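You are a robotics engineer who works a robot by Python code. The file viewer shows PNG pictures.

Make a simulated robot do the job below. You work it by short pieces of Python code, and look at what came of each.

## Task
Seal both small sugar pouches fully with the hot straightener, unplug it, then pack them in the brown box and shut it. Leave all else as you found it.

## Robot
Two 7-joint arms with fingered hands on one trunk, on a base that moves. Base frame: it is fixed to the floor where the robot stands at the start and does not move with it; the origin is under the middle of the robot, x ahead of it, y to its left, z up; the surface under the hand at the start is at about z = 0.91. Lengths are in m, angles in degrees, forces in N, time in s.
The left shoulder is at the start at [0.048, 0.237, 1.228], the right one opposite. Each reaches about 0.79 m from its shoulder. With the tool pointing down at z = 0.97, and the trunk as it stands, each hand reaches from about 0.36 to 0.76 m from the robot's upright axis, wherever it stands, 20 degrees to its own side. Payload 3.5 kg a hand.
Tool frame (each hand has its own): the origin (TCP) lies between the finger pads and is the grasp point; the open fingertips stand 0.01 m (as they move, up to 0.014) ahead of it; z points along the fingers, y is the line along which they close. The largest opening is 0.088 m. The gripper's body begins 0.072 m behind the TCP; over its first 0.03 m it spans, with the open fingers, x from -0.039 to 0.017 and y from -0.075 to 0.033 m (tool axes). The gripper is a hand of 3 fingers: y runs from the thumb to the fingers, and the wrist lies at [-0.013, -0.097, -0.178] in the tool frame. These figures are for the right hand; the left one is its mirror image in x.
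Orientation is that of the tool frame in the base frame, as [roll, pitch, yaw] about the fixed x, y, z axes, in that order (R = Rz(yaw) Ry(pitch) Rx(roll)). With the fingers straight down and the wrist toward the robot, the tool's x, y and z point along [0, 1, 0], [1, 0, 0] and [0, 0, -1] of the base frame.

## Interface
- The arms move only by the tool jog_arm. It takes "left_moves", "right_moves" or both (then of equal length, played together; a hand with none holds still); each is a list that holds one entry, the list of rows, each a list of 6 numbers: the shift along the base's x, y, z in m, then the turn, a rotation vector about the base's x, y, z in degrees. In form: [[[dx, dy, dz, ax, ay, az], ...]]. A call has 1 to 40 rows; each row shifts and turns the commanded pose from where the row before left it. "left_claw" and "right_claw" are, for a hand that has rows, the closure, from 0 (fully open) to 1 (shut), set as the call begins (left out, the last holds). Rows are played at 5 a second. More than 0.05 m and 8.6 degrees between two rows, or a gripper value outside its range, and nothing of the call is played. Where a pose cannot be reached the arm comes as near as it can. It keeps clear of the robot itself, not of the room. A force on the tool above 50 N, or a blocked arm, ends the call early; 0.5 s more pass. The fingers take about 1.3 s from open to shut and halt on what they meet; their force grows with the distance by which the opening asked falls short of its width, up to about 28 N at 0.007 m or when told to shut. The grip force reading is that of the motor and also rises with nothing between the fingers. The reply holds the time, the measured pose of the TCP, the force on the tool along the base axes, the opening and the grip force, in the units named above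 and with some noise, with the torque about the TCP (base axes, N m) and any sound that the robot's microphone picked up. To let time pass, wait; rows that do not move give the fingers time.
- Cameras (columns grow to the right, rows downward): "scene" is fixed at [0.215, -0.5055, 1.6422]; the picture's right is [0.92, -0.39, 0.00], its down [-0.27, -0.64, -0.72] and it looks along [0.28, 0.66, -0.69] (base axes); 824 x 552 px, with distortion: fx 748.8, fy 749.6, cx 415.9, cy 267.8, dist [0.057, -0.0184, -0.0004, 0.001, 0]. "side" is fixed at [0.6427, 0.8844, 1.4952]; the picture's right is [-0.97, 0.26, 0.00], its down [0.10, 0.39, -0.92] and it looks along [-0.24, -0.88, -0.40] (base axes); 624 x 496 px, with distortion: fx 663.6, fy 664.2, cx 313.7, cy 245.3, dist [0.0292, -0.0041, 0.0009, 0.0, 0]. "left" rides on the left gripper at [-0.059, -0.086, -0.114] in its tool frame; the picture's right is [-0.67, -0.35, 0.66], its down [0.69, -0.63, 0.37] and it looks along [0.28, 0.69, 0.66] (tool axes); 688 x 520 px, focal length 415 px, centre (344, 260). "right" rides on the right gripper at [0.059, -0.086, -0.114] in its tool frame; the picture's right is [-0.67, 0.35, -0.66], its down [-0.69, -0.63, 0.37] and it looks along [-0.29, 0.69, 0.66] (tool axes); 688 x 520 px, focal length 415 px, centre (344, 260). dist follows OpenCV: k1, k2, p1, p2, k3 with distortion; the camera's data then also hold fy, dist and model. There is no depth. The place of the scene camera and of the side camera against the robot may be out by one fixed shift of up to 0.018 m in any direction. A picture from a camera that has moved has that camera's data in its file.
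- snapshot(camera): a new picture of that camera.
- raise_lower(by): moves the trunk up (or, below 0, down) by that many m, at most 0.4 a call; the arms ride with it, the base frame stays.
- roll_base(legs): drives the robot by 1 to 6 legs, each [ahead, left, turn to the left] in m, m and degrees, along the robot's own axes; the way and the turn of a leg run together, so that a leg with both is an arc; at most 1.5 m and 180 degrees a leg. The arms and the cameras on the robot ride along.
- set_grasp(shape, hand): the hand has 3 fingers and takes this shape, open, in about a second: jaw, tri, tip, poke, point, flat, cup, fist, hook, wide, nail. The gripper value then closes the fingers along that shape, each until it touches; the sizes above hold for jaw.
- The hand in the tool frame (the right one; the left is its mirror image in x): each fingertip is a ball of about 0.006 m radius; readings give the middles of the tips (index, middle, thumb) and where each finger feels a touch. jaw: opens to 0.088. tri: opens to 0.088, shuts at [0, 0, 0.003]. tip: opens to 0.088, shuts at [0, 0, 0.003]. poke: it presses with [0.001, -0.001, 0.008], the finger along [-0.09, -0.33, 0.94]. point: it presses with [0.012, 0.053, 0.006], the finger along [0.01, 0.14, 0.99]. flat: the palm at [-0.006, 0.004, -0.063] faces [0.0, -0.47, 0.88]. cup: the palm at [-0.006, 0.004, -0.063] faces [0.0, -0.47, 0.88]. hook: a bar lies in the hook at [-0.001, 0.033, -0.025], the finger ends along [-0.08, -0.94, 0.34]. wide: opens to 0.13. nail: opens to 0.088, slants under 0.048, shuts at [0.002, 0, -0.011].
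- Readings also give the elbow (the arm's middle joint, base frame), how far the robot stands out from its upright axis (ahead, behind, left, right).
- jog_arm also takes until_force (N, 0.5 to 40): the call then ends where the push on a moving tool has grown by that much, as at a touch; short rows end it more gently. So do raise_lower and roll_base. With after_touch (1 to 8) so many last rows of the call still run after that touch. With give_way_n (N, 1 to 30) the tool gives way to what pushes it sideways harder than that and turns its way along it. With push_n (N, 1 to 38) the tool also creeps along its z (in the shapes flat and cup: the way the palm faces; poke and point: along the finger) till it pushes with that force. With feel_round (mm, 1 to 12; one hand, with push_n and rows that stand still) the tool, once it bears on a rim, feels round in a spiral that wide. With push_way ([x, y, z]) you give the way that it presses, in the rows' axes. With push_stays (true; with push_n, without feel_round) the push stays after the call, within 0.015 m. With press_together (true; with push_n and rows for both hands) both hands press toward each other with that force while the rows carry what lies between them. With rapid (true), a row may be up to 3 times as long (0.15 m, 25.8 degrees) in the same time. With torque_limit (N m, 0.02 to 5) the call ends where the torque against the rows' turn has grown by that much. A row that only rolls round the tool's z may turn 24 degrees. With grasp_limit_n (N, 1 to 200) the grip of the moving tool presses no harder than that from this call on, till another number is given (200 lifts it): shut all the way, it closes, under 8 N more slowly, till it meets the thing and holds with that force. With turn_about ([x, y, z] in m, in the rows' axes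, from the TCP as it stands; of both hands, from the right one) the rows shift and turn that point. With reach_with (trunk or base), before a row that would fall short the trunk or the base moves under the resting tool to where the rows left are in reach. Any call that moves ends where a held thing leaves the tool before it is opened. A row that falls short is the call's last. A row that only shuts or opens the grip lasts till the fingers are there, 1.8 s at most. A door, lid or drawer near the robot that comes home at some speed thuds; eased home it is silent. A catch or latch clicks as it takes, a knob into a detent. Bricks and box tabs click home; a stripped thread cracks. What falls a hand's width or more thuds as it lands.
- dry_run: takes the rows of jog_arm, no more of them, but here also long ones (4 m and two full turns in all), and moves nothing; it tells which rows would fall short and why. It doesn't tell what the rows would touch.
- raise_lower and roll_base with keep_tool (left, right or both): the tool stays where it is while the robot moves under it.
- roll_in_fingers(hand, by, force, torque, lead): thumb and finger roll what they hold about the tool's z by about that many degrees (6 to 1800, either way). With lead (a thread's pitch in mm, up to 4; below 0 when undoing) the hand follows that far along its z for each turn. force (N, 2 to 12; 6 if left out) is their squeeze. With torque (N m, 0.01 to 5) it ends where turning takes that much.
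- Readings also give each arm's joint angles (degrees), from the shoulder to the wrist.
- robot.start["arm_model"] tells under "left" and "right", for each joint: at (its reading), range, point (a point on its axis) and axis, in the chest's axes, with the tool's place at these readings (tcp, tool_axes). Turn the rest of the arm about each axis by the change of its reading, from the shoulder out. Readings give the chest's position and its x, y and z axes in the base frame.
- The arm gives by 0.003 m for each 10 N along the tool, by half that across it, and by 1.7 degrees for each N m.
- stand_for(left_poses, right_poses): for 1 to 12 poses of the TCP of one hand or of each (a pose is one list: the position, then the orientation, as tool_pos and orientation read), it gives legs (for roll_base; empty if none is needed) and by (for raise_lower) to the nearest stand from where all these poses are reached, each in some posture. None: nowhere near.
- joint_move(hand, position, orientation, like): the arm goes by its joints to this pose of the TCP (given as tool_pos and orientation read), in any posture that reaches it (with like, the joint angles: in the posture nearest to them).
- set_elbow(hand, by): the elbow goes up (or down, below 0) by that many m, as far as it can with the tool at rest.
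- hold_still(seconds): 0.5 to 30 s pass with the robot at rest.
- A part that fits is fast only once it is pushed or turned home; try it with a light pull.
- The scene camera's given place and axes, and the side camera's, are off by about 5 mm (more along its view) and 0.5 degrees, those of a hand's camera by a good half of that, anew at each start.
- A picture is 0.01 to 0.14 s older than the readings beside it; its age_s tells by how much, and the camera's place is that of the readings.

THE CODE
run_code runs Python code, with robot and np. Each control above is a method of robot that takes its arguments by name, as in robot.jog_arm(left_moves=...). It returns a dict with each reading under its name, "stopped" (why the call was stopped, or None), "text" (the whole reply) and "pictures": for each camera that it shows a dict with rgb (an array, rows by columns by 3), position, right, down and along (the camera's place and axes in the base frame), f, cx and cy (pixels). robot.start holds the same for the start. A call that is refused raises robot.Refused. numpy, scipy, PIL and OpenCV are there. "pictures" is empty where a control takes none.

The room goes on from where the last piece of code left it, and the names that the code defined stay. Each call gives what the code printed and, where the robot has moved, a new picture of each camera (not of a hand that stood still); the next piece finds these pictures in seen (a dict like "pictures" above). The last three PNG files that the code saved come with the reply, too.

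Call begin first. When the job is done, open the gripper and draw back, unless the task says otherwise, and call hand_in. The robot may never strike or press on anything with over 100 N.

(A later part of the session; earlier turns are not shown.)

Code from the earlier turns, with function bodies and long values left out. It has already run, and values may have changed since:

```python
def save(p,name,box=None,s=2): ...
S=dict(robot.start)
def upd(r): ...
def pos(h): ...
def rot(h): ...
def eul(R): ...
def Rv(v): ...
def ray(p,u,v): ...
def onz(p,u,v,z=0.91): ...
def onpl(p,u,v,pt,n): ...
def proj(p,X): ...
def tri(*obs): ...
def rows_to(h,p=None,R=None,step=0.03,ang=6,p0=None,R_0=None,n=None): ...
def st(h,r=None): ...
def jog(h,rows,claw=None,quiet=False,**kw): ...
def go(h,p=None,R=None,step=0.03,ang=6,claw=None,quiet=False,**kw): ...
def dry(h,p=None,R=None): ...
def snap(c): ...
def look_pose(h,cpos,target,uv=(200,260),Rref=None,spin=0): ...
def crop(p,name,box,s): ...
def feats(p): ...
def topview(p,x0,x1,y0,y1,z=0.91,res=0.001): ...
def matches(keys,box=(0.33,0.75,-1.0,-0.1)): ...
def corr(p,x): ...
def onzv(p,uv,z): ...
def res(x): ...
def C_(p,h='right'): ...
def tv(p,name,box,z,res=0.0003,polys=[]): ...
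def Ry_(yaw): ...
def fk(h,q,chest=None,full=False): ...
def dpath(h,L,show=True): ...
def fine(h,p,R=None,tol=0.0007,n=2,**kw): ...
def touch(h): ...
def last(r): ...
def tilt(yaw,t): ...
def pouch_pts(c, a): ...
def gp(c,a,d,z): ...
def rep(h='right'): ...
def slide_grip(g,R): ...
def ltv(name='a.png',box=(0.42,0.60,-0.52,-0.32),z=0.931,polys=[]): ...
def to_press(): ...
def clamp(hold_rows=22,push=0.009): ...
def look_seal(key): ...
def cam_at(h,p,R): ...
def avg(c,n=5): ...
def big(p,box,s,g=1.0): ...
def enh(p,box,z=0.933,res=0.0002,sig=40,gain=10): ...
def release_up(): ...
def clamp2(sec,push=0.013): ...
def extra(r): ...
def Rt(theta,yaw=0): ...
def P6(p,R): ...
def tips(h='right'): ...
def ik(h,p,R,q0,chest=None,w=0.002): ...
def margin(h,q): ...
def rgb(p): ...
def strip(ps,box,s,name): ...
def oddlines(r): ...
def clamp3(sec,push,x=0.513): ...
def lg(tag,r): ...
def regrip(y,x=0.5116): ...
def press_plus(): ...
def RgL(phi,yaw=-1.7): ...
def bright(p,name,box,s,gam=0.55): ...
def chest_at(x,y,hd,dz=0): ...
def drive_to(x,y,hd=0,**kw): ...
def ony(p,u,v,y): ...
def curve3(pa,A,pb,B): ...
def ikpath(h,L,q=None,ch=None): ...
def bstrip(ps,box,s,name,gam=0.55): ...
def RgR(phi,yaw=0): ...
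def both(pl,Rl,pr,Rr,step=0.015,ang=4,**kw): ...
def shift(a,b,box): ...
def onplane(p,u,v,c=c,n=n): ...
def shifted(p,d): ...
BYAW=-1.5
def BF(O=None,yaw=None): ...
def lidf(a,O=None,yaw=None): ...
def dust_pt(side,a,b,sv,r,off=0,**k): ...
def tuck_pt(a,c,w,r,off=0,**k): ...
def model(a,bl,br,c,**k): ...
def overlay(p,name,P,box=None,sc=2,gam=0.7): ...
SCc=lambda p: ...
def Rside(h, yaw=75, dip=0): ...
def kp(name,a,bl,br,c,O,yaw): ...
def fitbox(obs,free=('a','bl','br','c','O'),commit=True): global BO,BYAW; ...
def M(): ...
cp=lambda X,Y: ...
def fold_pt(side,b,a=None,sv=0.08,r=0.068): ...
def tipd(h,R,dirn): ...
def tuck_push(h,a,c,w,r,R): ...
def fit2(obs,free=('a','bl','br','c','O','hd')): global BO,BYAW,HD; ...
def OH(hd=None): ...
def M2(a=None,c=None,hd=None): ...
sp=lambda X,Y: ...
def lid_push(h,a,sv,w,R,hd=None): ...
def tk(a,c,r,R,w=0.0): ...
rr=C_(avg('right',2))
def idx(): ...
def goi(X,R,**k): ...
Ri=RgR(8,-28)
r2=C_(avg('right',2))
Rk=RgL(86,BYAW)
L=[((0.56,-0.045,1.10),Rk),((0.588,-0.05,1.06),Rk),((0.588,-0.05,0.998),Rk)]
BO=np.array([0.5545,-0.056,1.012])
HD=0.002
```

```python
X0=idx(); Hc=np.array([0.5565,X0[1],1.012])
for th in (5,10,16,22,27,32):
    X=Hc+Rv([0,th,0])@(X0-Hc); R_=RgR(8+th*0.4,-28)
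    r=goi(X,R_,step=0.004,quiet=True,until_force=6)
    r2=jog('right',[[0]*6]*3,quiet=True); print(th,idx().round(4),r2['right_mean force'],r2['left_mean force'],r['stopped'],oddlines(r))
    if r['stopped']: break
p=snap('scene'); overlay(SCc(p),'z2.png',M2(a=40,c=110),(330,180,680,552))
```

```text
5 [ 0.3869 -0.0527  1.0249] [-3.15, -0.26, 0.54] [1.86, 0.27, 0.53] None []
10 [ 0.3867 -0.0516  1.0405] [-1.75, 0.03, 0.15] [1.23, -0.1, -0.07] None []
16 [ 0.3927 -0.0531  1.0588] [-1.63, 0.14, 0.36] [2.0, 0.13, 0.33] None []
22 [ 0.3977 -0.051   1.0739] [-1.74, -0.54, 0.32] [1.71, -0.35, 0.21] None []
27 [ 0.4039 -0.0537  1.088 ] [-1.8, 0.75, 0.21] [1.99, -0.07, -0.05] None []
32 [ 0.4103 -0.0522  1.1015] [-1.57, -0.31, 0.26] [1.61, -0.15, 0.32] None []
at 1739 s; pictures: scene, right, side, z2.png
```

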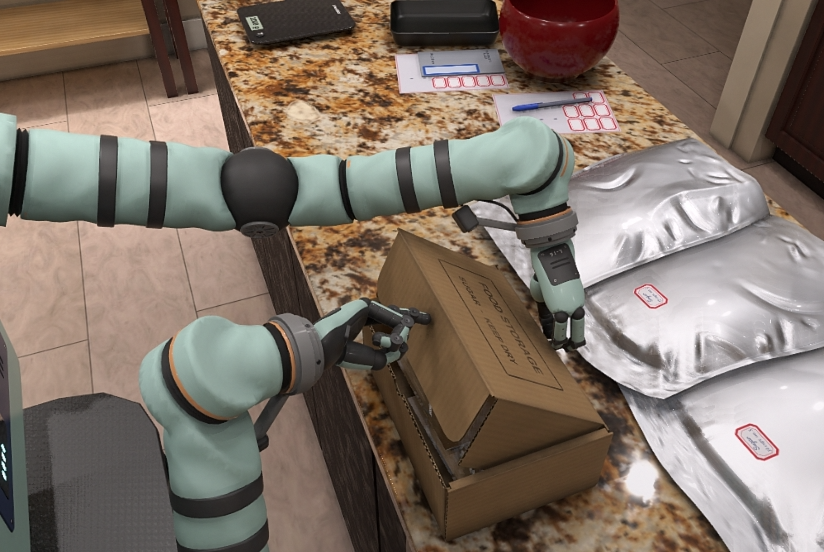

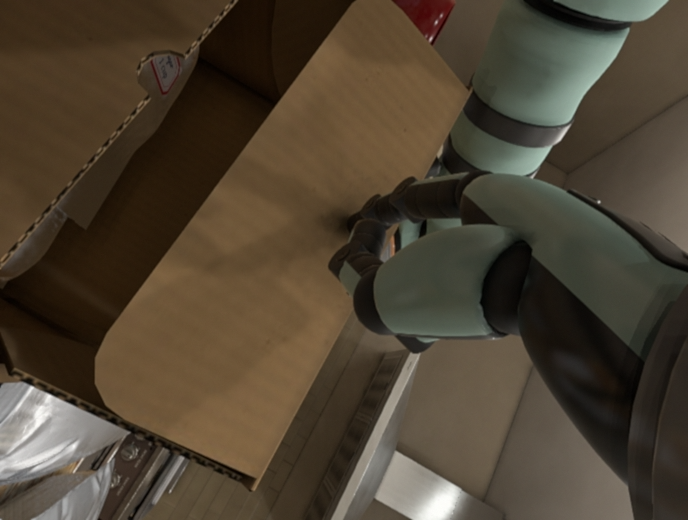

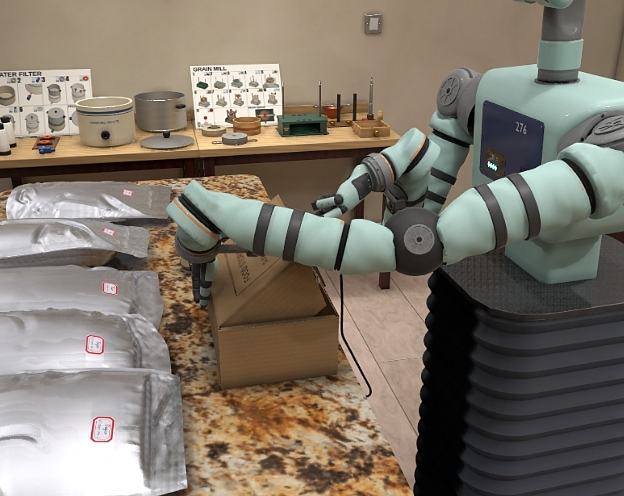

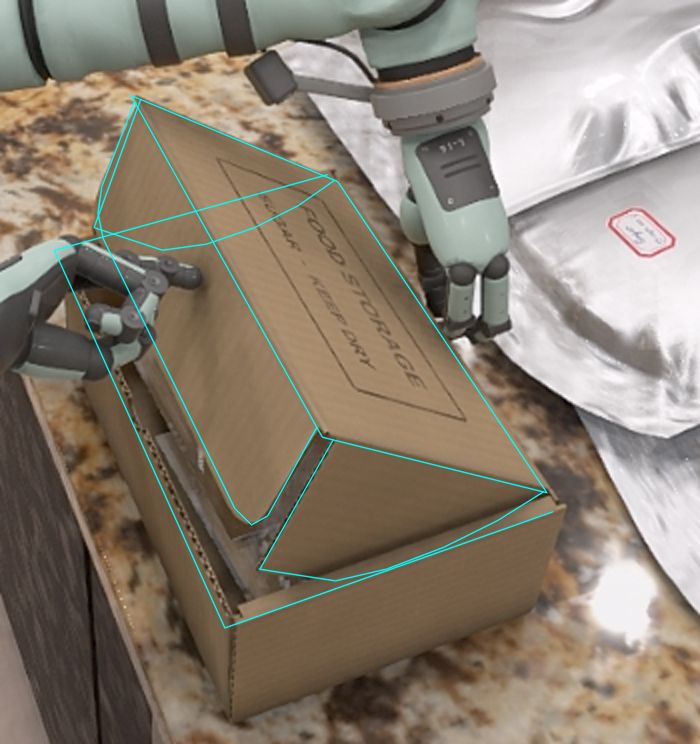

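```python
go('left',pos('left')+[0.008,0,0],None,step=0.004,quiet=True)
go('left',(0.575,-0.05,1.17),RgL(82,BYAW),step=0.02,quiet=True)
Rc=RgL(80,BYAW); go('left',lid_push('left',58,0.148,0.0,Rc),Rc,step=0.015)
for th in (37,42,47):
    X=Hc+Rv([0,th,0])@(X0-Hc); R_=RgR(8+th*0.4,-28)
    r=goi(X,R_,step=0.004,quiet=True,until_force=6)
    r2=jog('right',[[0]*6]*3,quiet=True); print(th,idx().round(4),r2['right_mean force'],r2['left_mean force'],r['stopped'],oddlines(r))
p=snap('scene'); overlay(SCc(p),'z1.png',M2(a=55,c=108),(330,130,680,552))
goi(idx()+[-0.02,0,0.012],R_,step=0.003,quiet=True)
goi(idx()+[-0.05,0,0.0],R_,step=0.012,quiet=True)
robot.hold_still(seconds=1)
p=snap('scene'); overlay(SCc(p),'z2.png',M2(a=40,c=97),(330,130,680,552))
q=snap('side'); overlay(q,'z3.png',M2(a=40,c=97),(180,170,400,400),4)
```

```text
left pos [ 0.4884 -0.0525  1.1439] ori [-179.9, -10.0, -2.0] F [0.3, 0.2, -1.0] T [-0.02, 0.04, 0.02] gap 0.0049 grip 0.2 t 1744.3 stop None
37 [ 0.4198 -0.0532  1.1134] [-0.43, 0.33, -0.02] [0.24, 0.03, 0.14] None []
42 [ 0.4299 -0.0533  1.1262] [0.06, 0.22, 0.05] [0.14, 0.25, 0.46] None []
47 [ 0.4389 -0.051   1.1376] [0.22, 0.23, -0.32] [-0.2, -0.08, 0.25] None []
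at 1755 s; pictures: scene, right, left, side, z1.png, z2.png, z3.png
```

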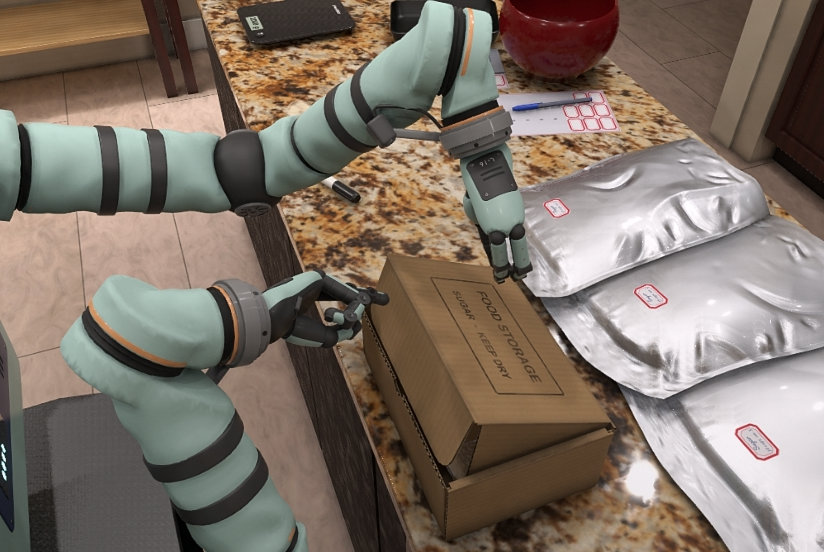

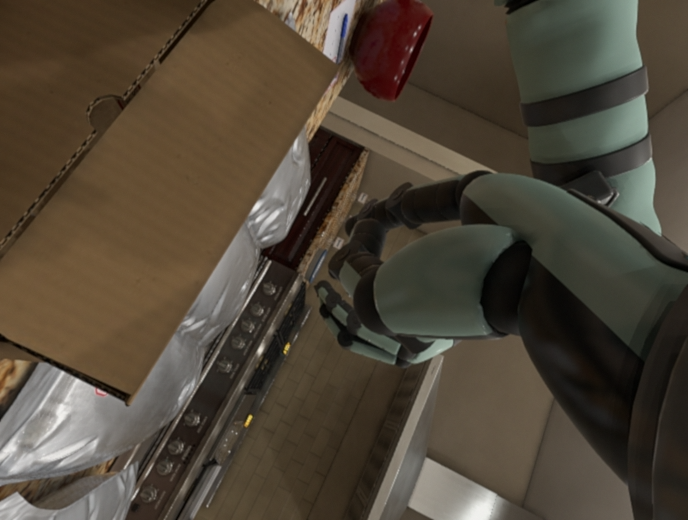

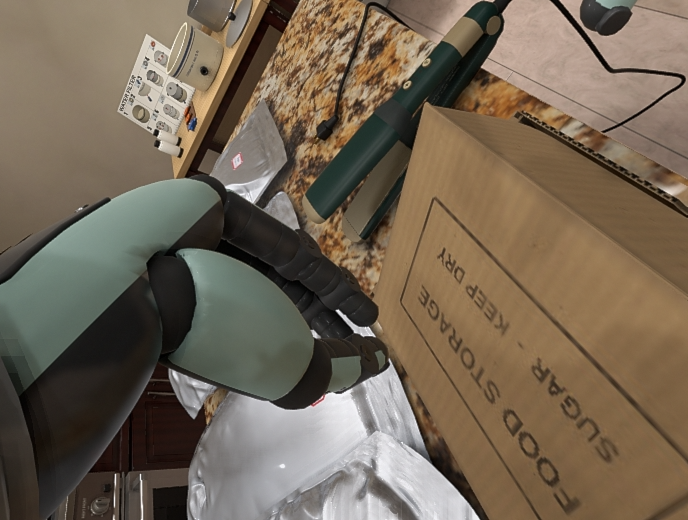

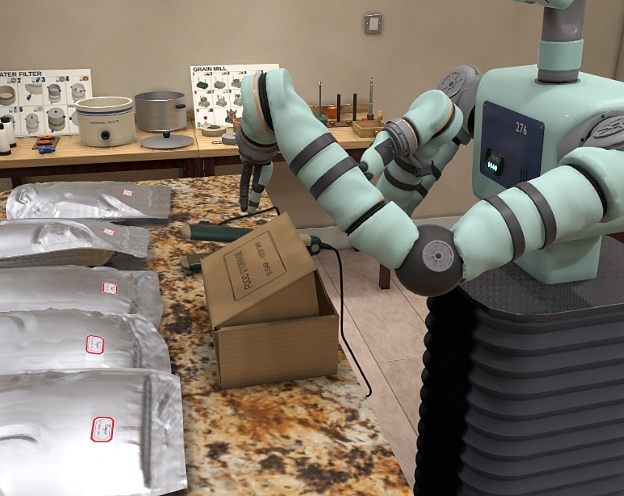

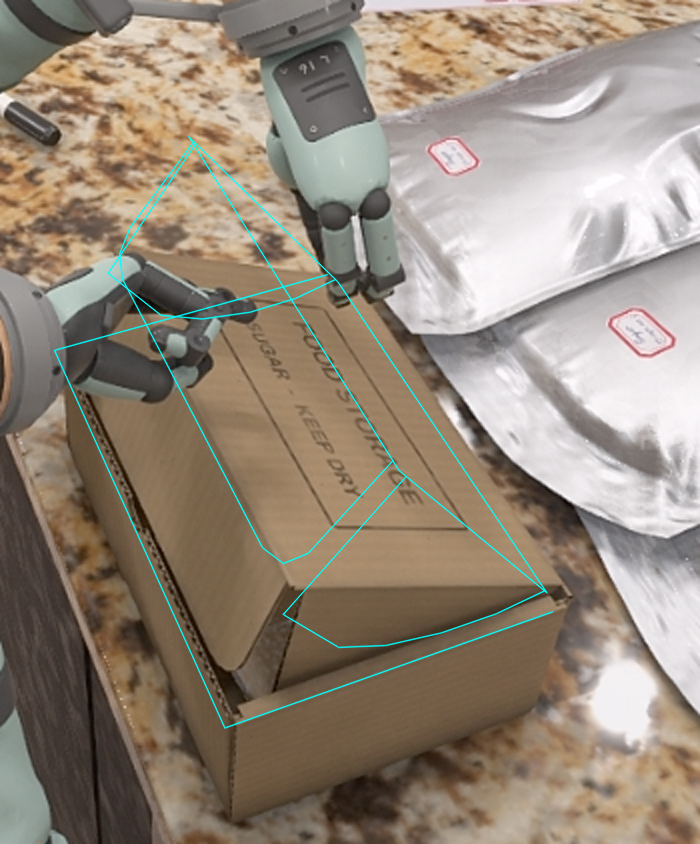

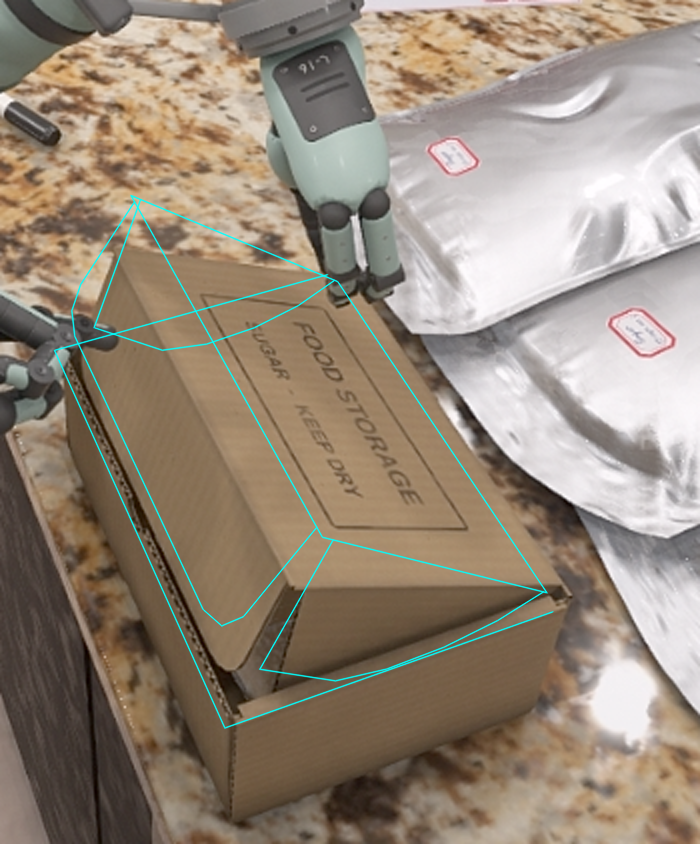

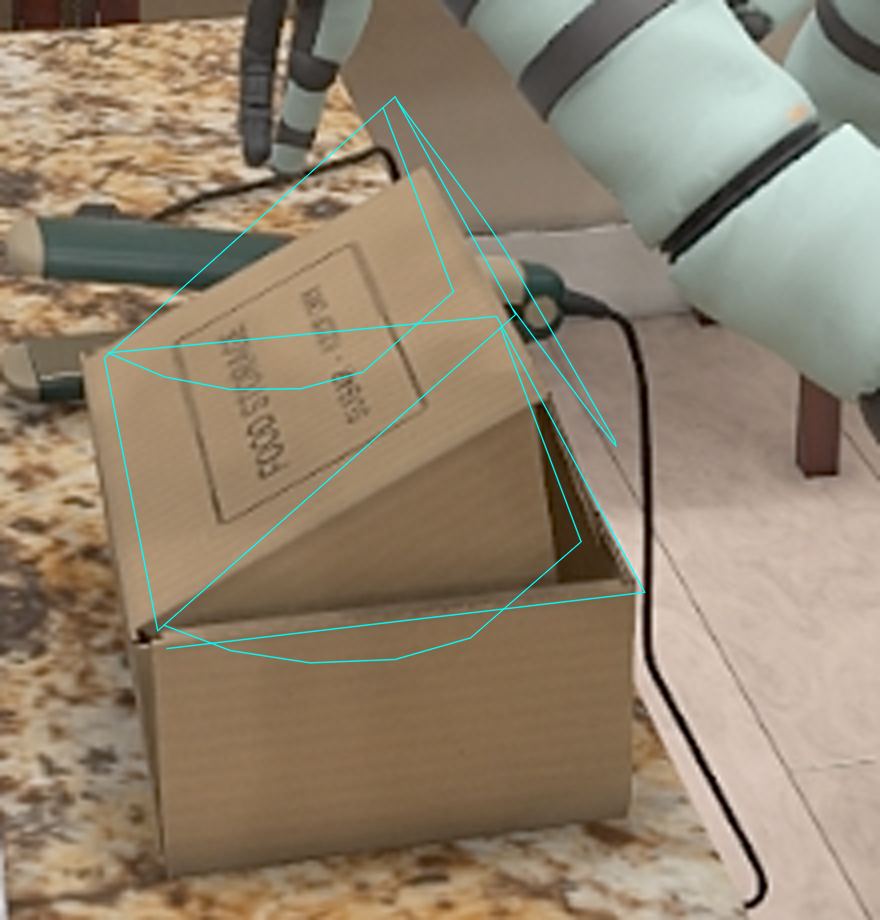

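```python
ra=C_(seen['right'])
Ri=RgR(0,-22)
goi((0.362,-0.052,1.06),RgR(10,-25),step=0.015,quiet=True)
goi((0.358,-0.052,1.005),Ri,step=0.012); print(idx(),S['right_joint angles'])
rb=C_(avg('right',2))
bright(rb,'z1.png',(60,20,520,520),2); bright(ra,'z2.png',(0,0,400,440),2)
p=avg('scene',2); crop(p,'z3.png',(330,230,640,552),3)
```

```text
right pos [ 0.3384 -0.1019  1.0163] ori [-86.0, 89.9, -108.1] F [0.0, 0.2, 0.0] T [0.02, -0.04, -0.01] gap 0.0001 grip 0.0 t 1757.8 stop None
[ 0.3578 -0.053   1.0048] [48.3, 30.4, -94.2, 129.9, -9.3, -119.8, 40.6]
at 1758 s; pictures: scene, right, side, z1.png, z2.png, z3.png
```

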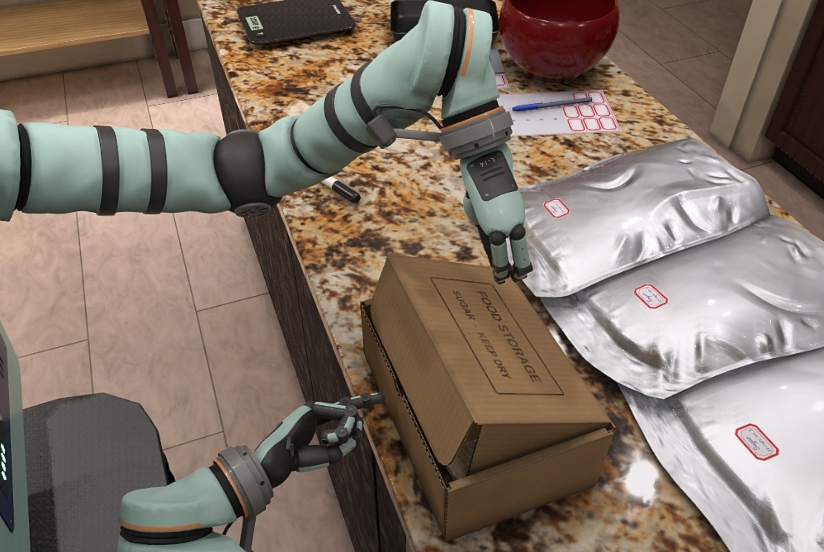

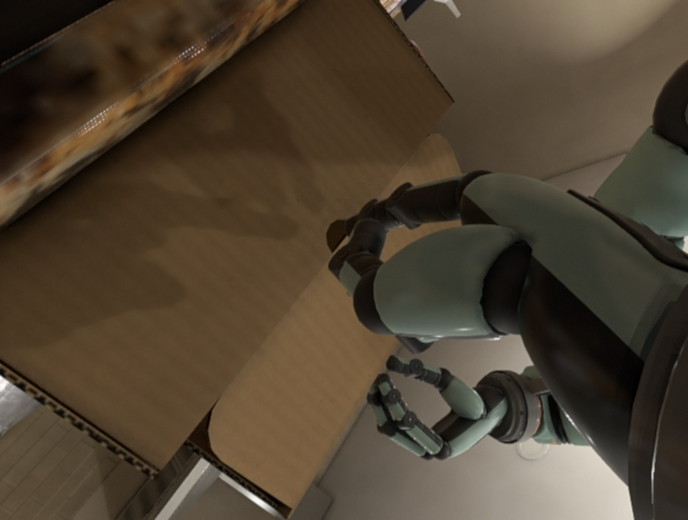

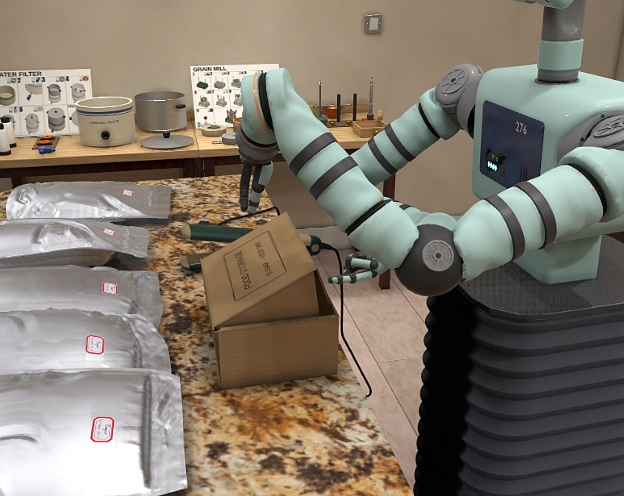

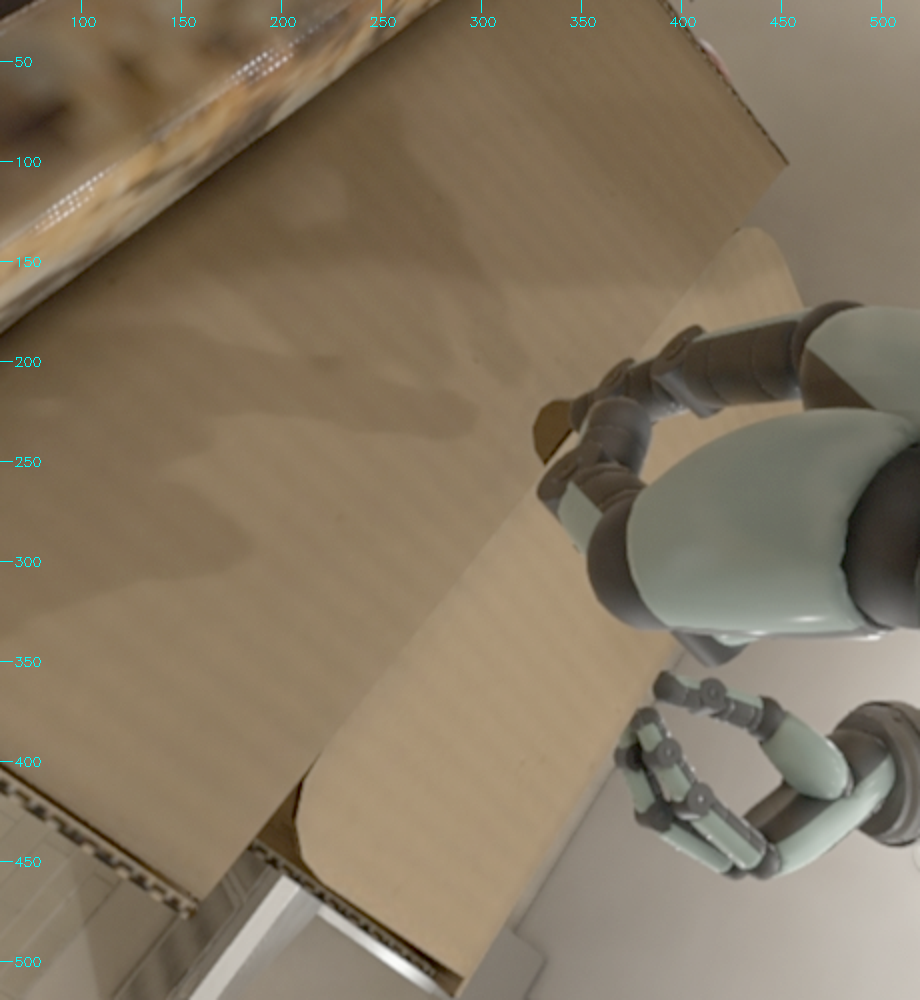

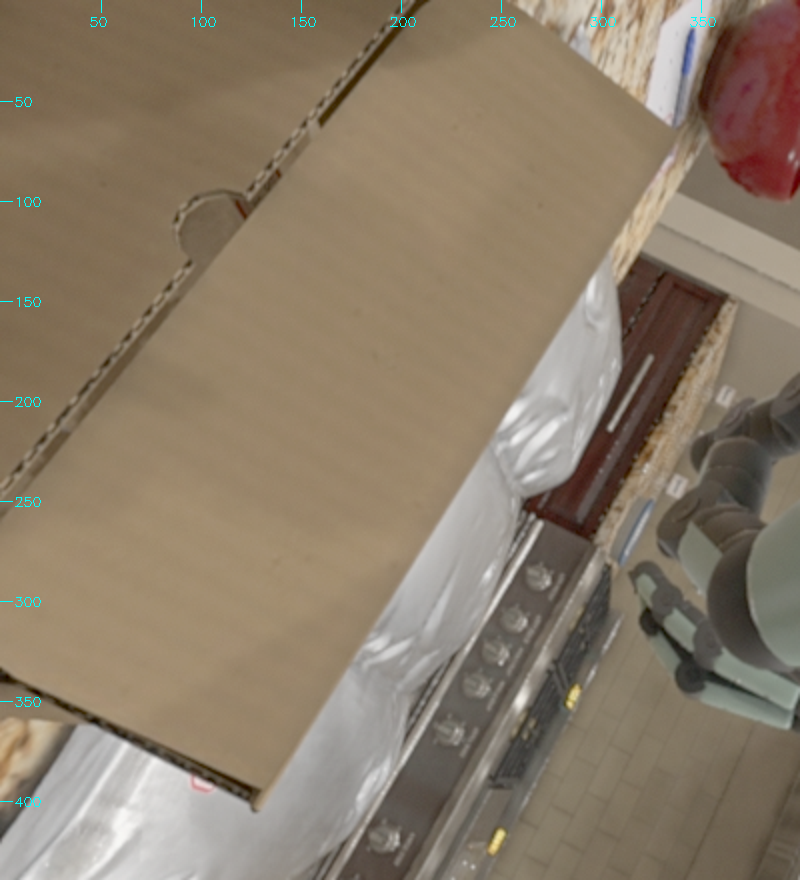

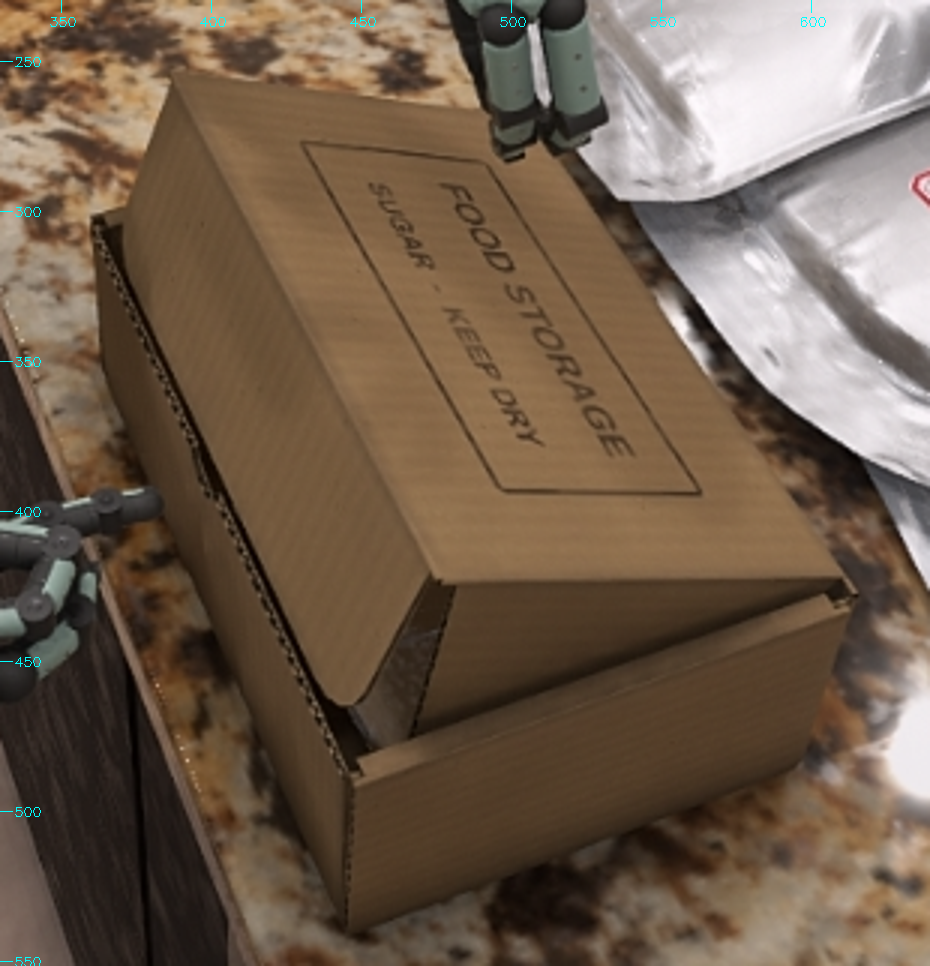

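```python
def lineu(obs,y=-0.052):
    u=BF()[2]; A=[];b=[]
    for p_,uu,vv in obs:
        o,d=ray(p_,uu,vv); n=np.cross(d,u); n/=np.linalg.norm(n); A.append(n); b.append(n@o)
    A.append([0,1,0]); b.append(y); return np.linalg.lstsq(np.array(A),np.array(b),rcond=None)[0]
print('tip',lineu([(ra,110,122),(rb,337,247)]))
print('crease',lineu([(ra,245,218),(rb,340,440)]))
print('rim',lineu([(ra,50,186),(rb,270,326)]))
print('notch bottom',lineu([(ra,89,104),(rb,329,226)]))
```

```text
tip [ 0.3837 -0.052   1.0096]
crease [ 0.4089 -0.052   1.0869]
rim [ 0.3825 -0.052   1.0078]
notch bottom [ 0.3793 -0.052   0.9983]
at 1758 s; pictures: none, as the robot has not moved
```

```python
goi((0.370,-0.0505,1.0035),Ri,step=0.004,quiet=True)
for x in (0.375,0.378,0.381,0.384,0.387,0.390):
    goi((x,-0.0505-(x-0.378)*0.3,1.0035),Ri,step=0.003,quiet=True)
    r=jog('right',[[0]*6]*5,quiet=True); print(idx().round(4),r['right_mean force'],r.get('right_touch'))
    if np.linalg.norm(r['right_mean force'])>1.6: break
p=avg('scene',2); crop(p,'z3.png',(330,330,480,480),6)
```

```text
[ 0.3762 -0.0503  1.0045] [0.08, -0.59, 0.74] [[0.0156, 0.0568, 0.0032], None, None]
[ 0.3783 -0.05    1.0041] [-0.52, -0.34, 2.03] [[0.0152, 0.0564, 0.0011], None, None]
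at 1763 s; pictures: scene, right, side, z3.png
```

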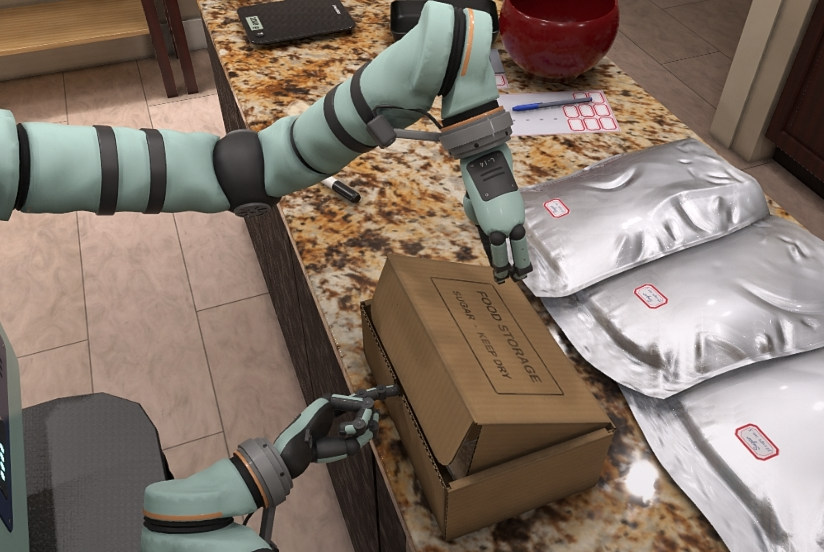

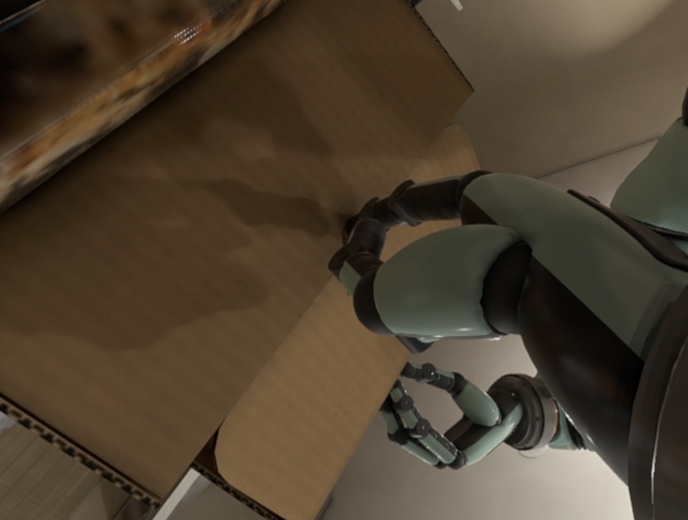

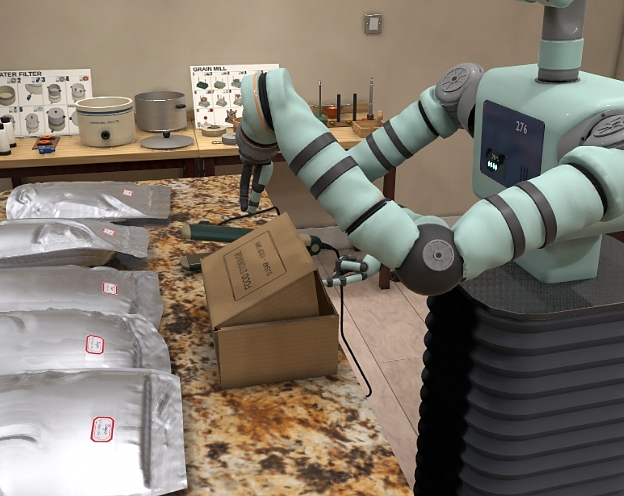

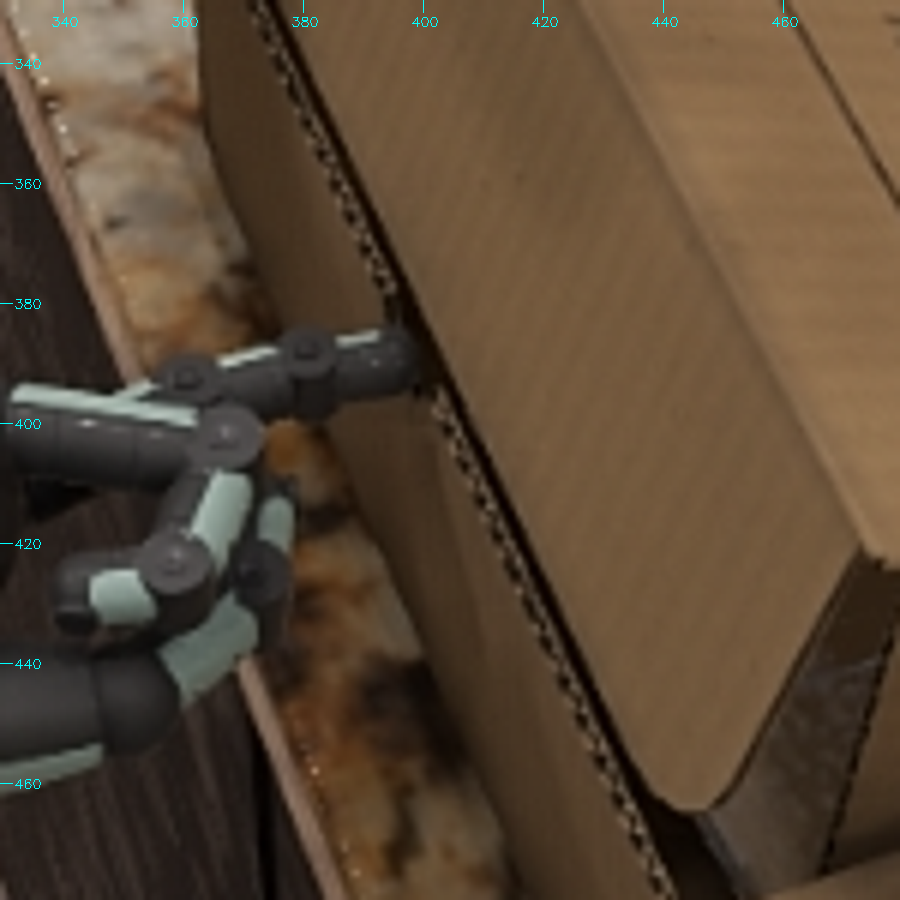

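```python
for x in (0.379,0.382,0.385,0.388,0.391):
    goi((x,-0.0525-(x-0.379)*0.25,1.0048),Ri,step=0.003,quiet=True)
    r=jog('right',[[0]*6]*5,quiet=True); print(idx().round(4),r['right_mean force'],r.get('right_touch'))
    if abs(r['right_mean force'][0])>1.5 or np.linalg.norm(r['right_mean force'])>4: break
p=avg('scene',2); crop(p,'z3.png',(330,330,480,480),6)
```

```text
[ 0.3798 -0.0506  1.0038] [-1.39, -0.1, 2.28] [[0.0158, 0.0574, 0.0008], None, None]
[ 0.3822 -0.0552  1.0028] [-0.01, 0.35, 2.22] [[0.0161, 0.0537, -0.0013], None, None]
[ 0.3875 -0.0545  1.0029] [-0.37, 0.3, 0.78] [[0.0157, 0.0498, -0.003], None, None]
[ 0.3884 -0.0551  1.0053] [-0.14, 0.19, 0.01] None
[ 0.3906 -0.0555  1.0047] [-0.45, 0.31, 1.2] [[0.015, 0.0501, -0.0081], None, None]
at 1772 s; pictures: scene, right, side, z3.png
```

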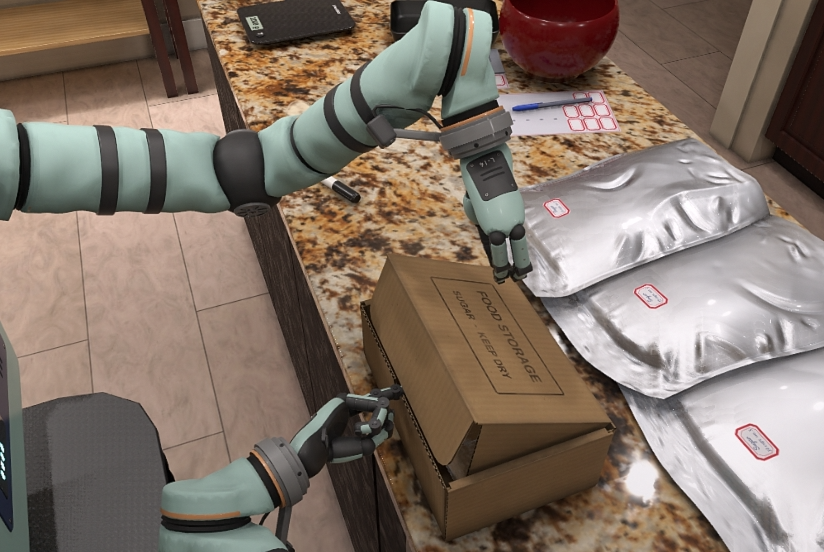

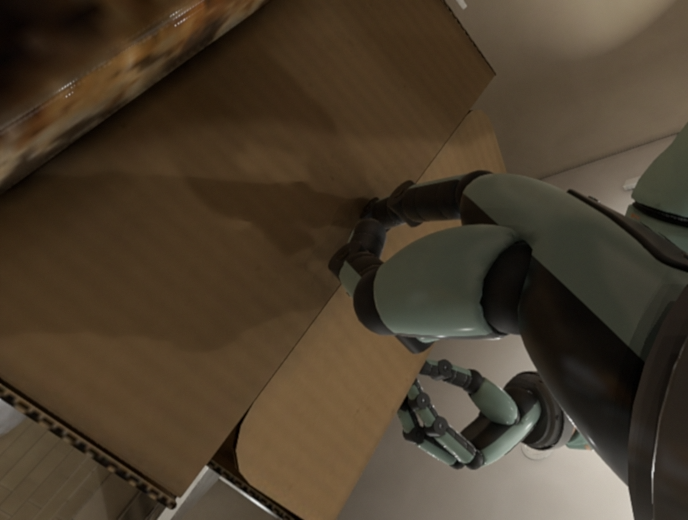

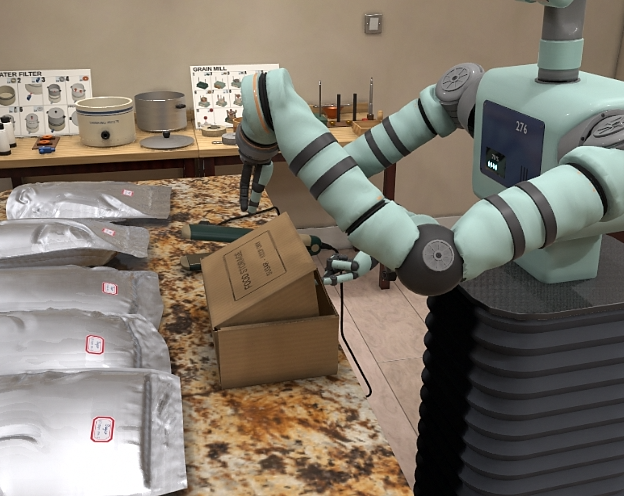

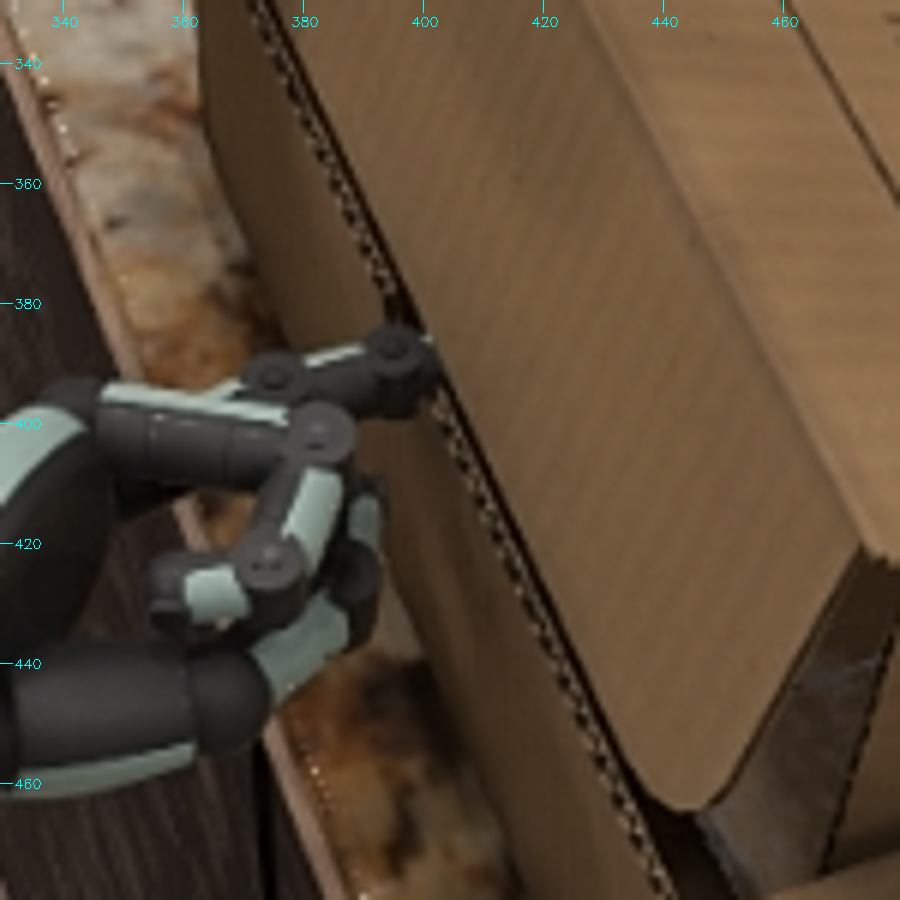

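```python
HD=0.009
X0=np.array([0.3915,-0.055,1.005]); Hc=np.array([0.5635,-0.055,1.012])
for th,dr in ((3,0.001),(8,0.004),(15,0.005),(22,0.005),(27,0.003)):
    v=Rv([0,th,0])@(X0-Hc); X=Hc+v*(1-dr/np.linalg.norm(v))
    r=goi(X,Ri,step=0.004,quiet=True,until_force=5)
    r2=jog('right',[[0]*6]*4,quiet=True); print(th,idx().round(4),r2['right_mean force'],r2['left_mean force'],r2.get('right_touch'),r['stopped'],oddlines(r))
    if r['stopped']: break
p=snap('scene'); overlay(SCc(p),'z1.png',M2(a=52,c=92),(330,130,680,552))
q=snap('side'); overlay(q,'z3.png',M2(a=52,c=92),(180,150,400,400),4)
```

```text
3 [ 0.3918 -0.0555  1.0114] [-0.56, -0.3, -0.36] [-0.26, 0.26, 0.27] None None []
8 [ 0.3974 -0.0535  1.0282] [-0.2, -0.09, -0.17] [0.02, 0.07, 0.04] None None []
15 [ 0.4023 -0.0557  1.049 ] [-0.06, -0.17, -0.52] [-0.1, 0.22, 0.07] None None []
22 [ 0.4048 -0.055   1.0681] [-0.27, -0.13, -0.32] [0.0, -0.06, -0.26] None None []
27 [ 0.4098 -0.0546  1.0807] [0.11, 0.03, -0.73] [-0.09, 0.0, -0.29] [[0.006, 0.0506, -0.0105], None, None] None []
at 1784 s; pictures: scene, right, side, z1.png, z3.png
```

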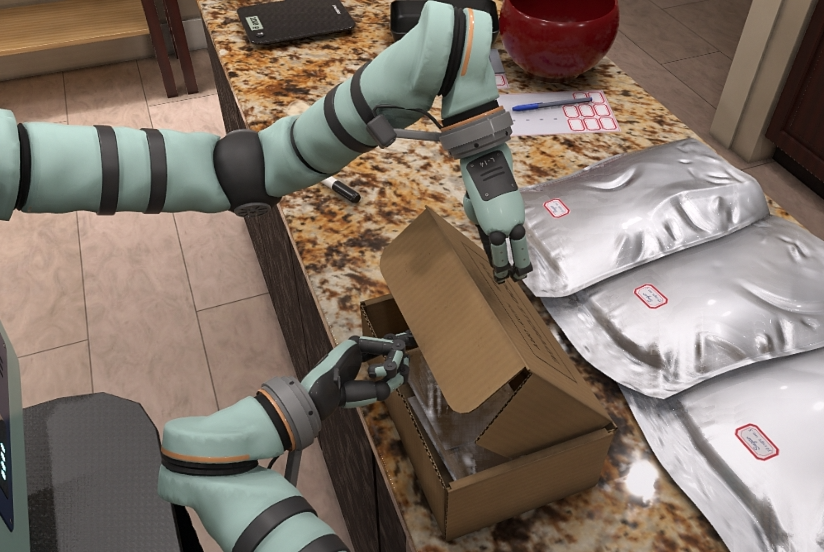

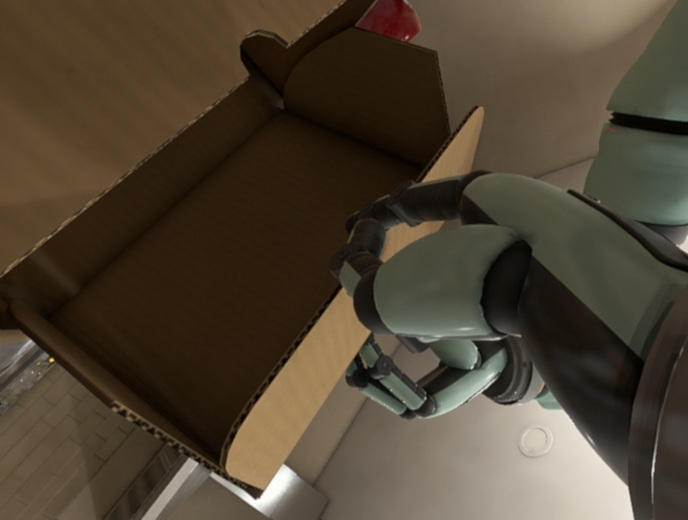

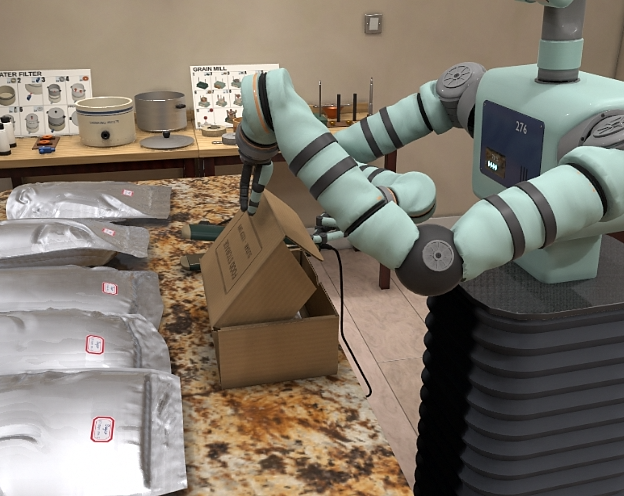

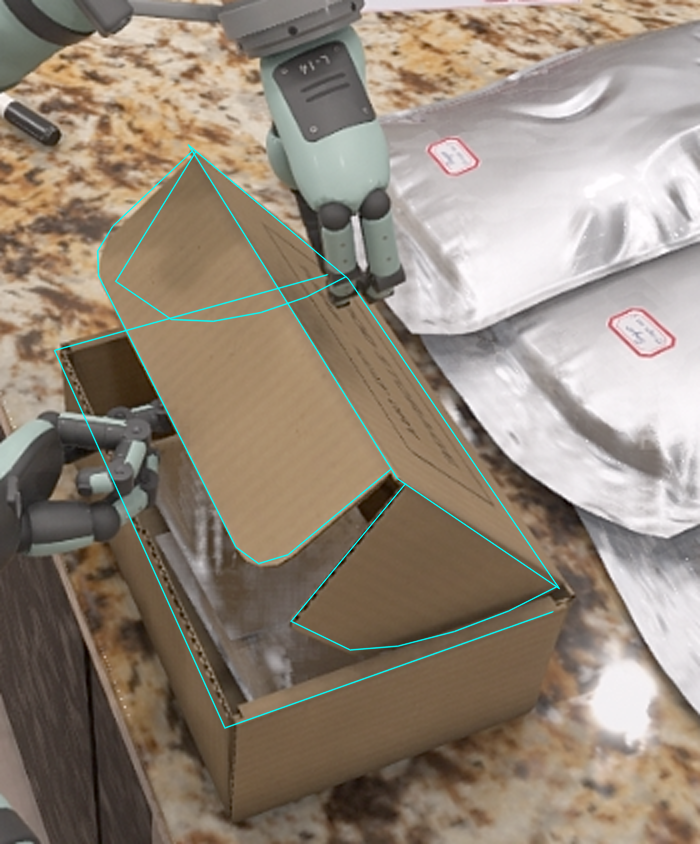

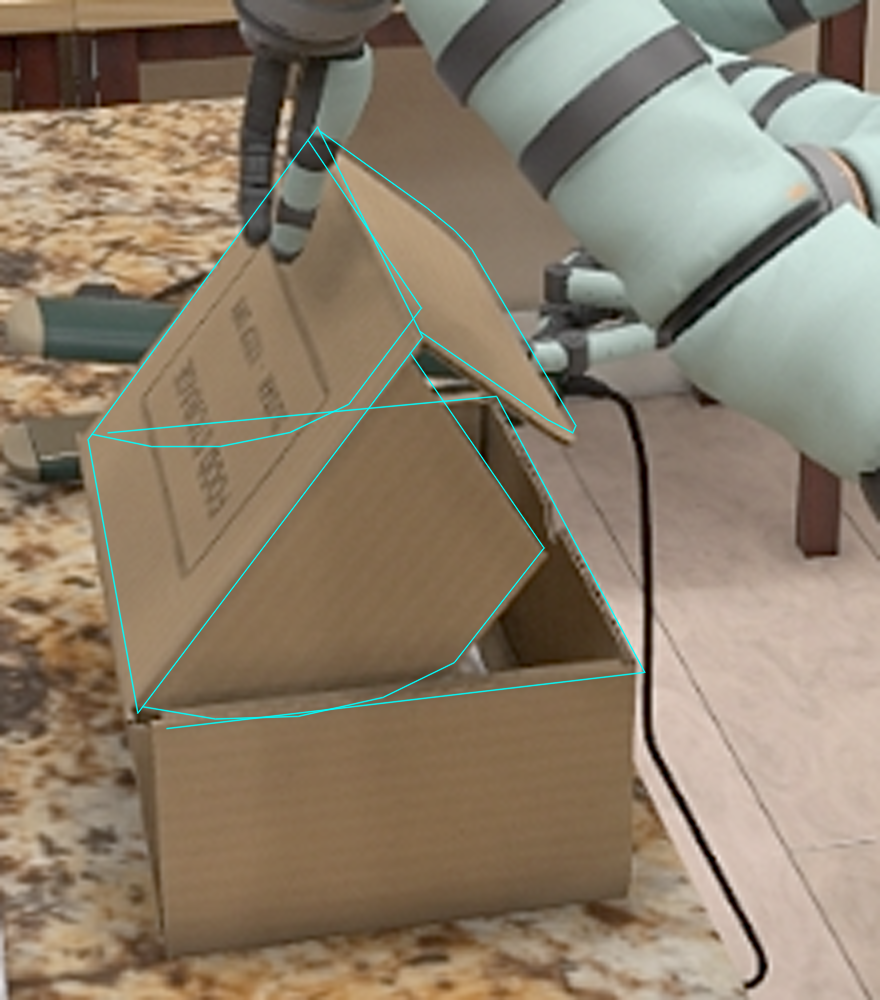

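```python
def under(a,c,r): return tuck_pt(a,c,0.0,r,off=-0.0075,O=OH())
for c in (88,78,68,58,48,40):
    X=under(53,c,0.066); X[1]=-0.055
    r=goi(X,Ri,step=0.004,quiet=True,until_force=6)
    r2=jog('right',[[0]*6]*4,quiet=True); print(c,idx().round(4),r2['right_mean force'],r2['left_mean force'],r2.get('right_touch'),r['stopped'],oddlines(r))
    if r['stopped']: break
p=snap('scene'); overlay(SCc(p),'z1.png',M2(a=53,c=c),(330,130,680,552))
q=snap('side'); overlay(q,'z3.png',M2(a=53,c=c),(180,150,400,400),4)
```

```text
88 [ 0.4103 -0.0555  1.1025] [-0.56, 0.3, -0.68] [0.26, 0.21, 0.11] [[0.0062, 0.0515, -0.0107], None, None] None []
78 [ 0.4046 -0.0567  1.1135] [-0.15, 0.2, -1.01] [0.42, 0.12, 0.23] [[0.0057, 0.051, -0.0111], None, None] None []
68 [ 0.3984 -0.0559  1.1235] [0.58, 0.05, -0.88] [0.32, -0.12, 0.33] [[0.0059, 0.0505, -0.006], None, None] None []
58 [ 0.3975 -0.0539  1.1334] [-0.55, 0.15, -1.29] [1.24, -0.01, 0.31] [[0.0067, 0.0526, -0.0069], None, None] None []
48 [ 0.395  -0.0576  1.1459] [0.46, 0.18, -1.32] [0.62, 0.09, 0.14] [[0.0059, 0.0522, -0.0021], None, None] None []
40 [ 0.3959 -0.0549  1.1535] [-0.39, -0.43, -1.09] [0.74, -0.03, 0.37] [[0.0082, 0.0526, 0.0011], None, None] None []
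at 1799 s; pictures: scene, right, side, z1.png, z3.png
```

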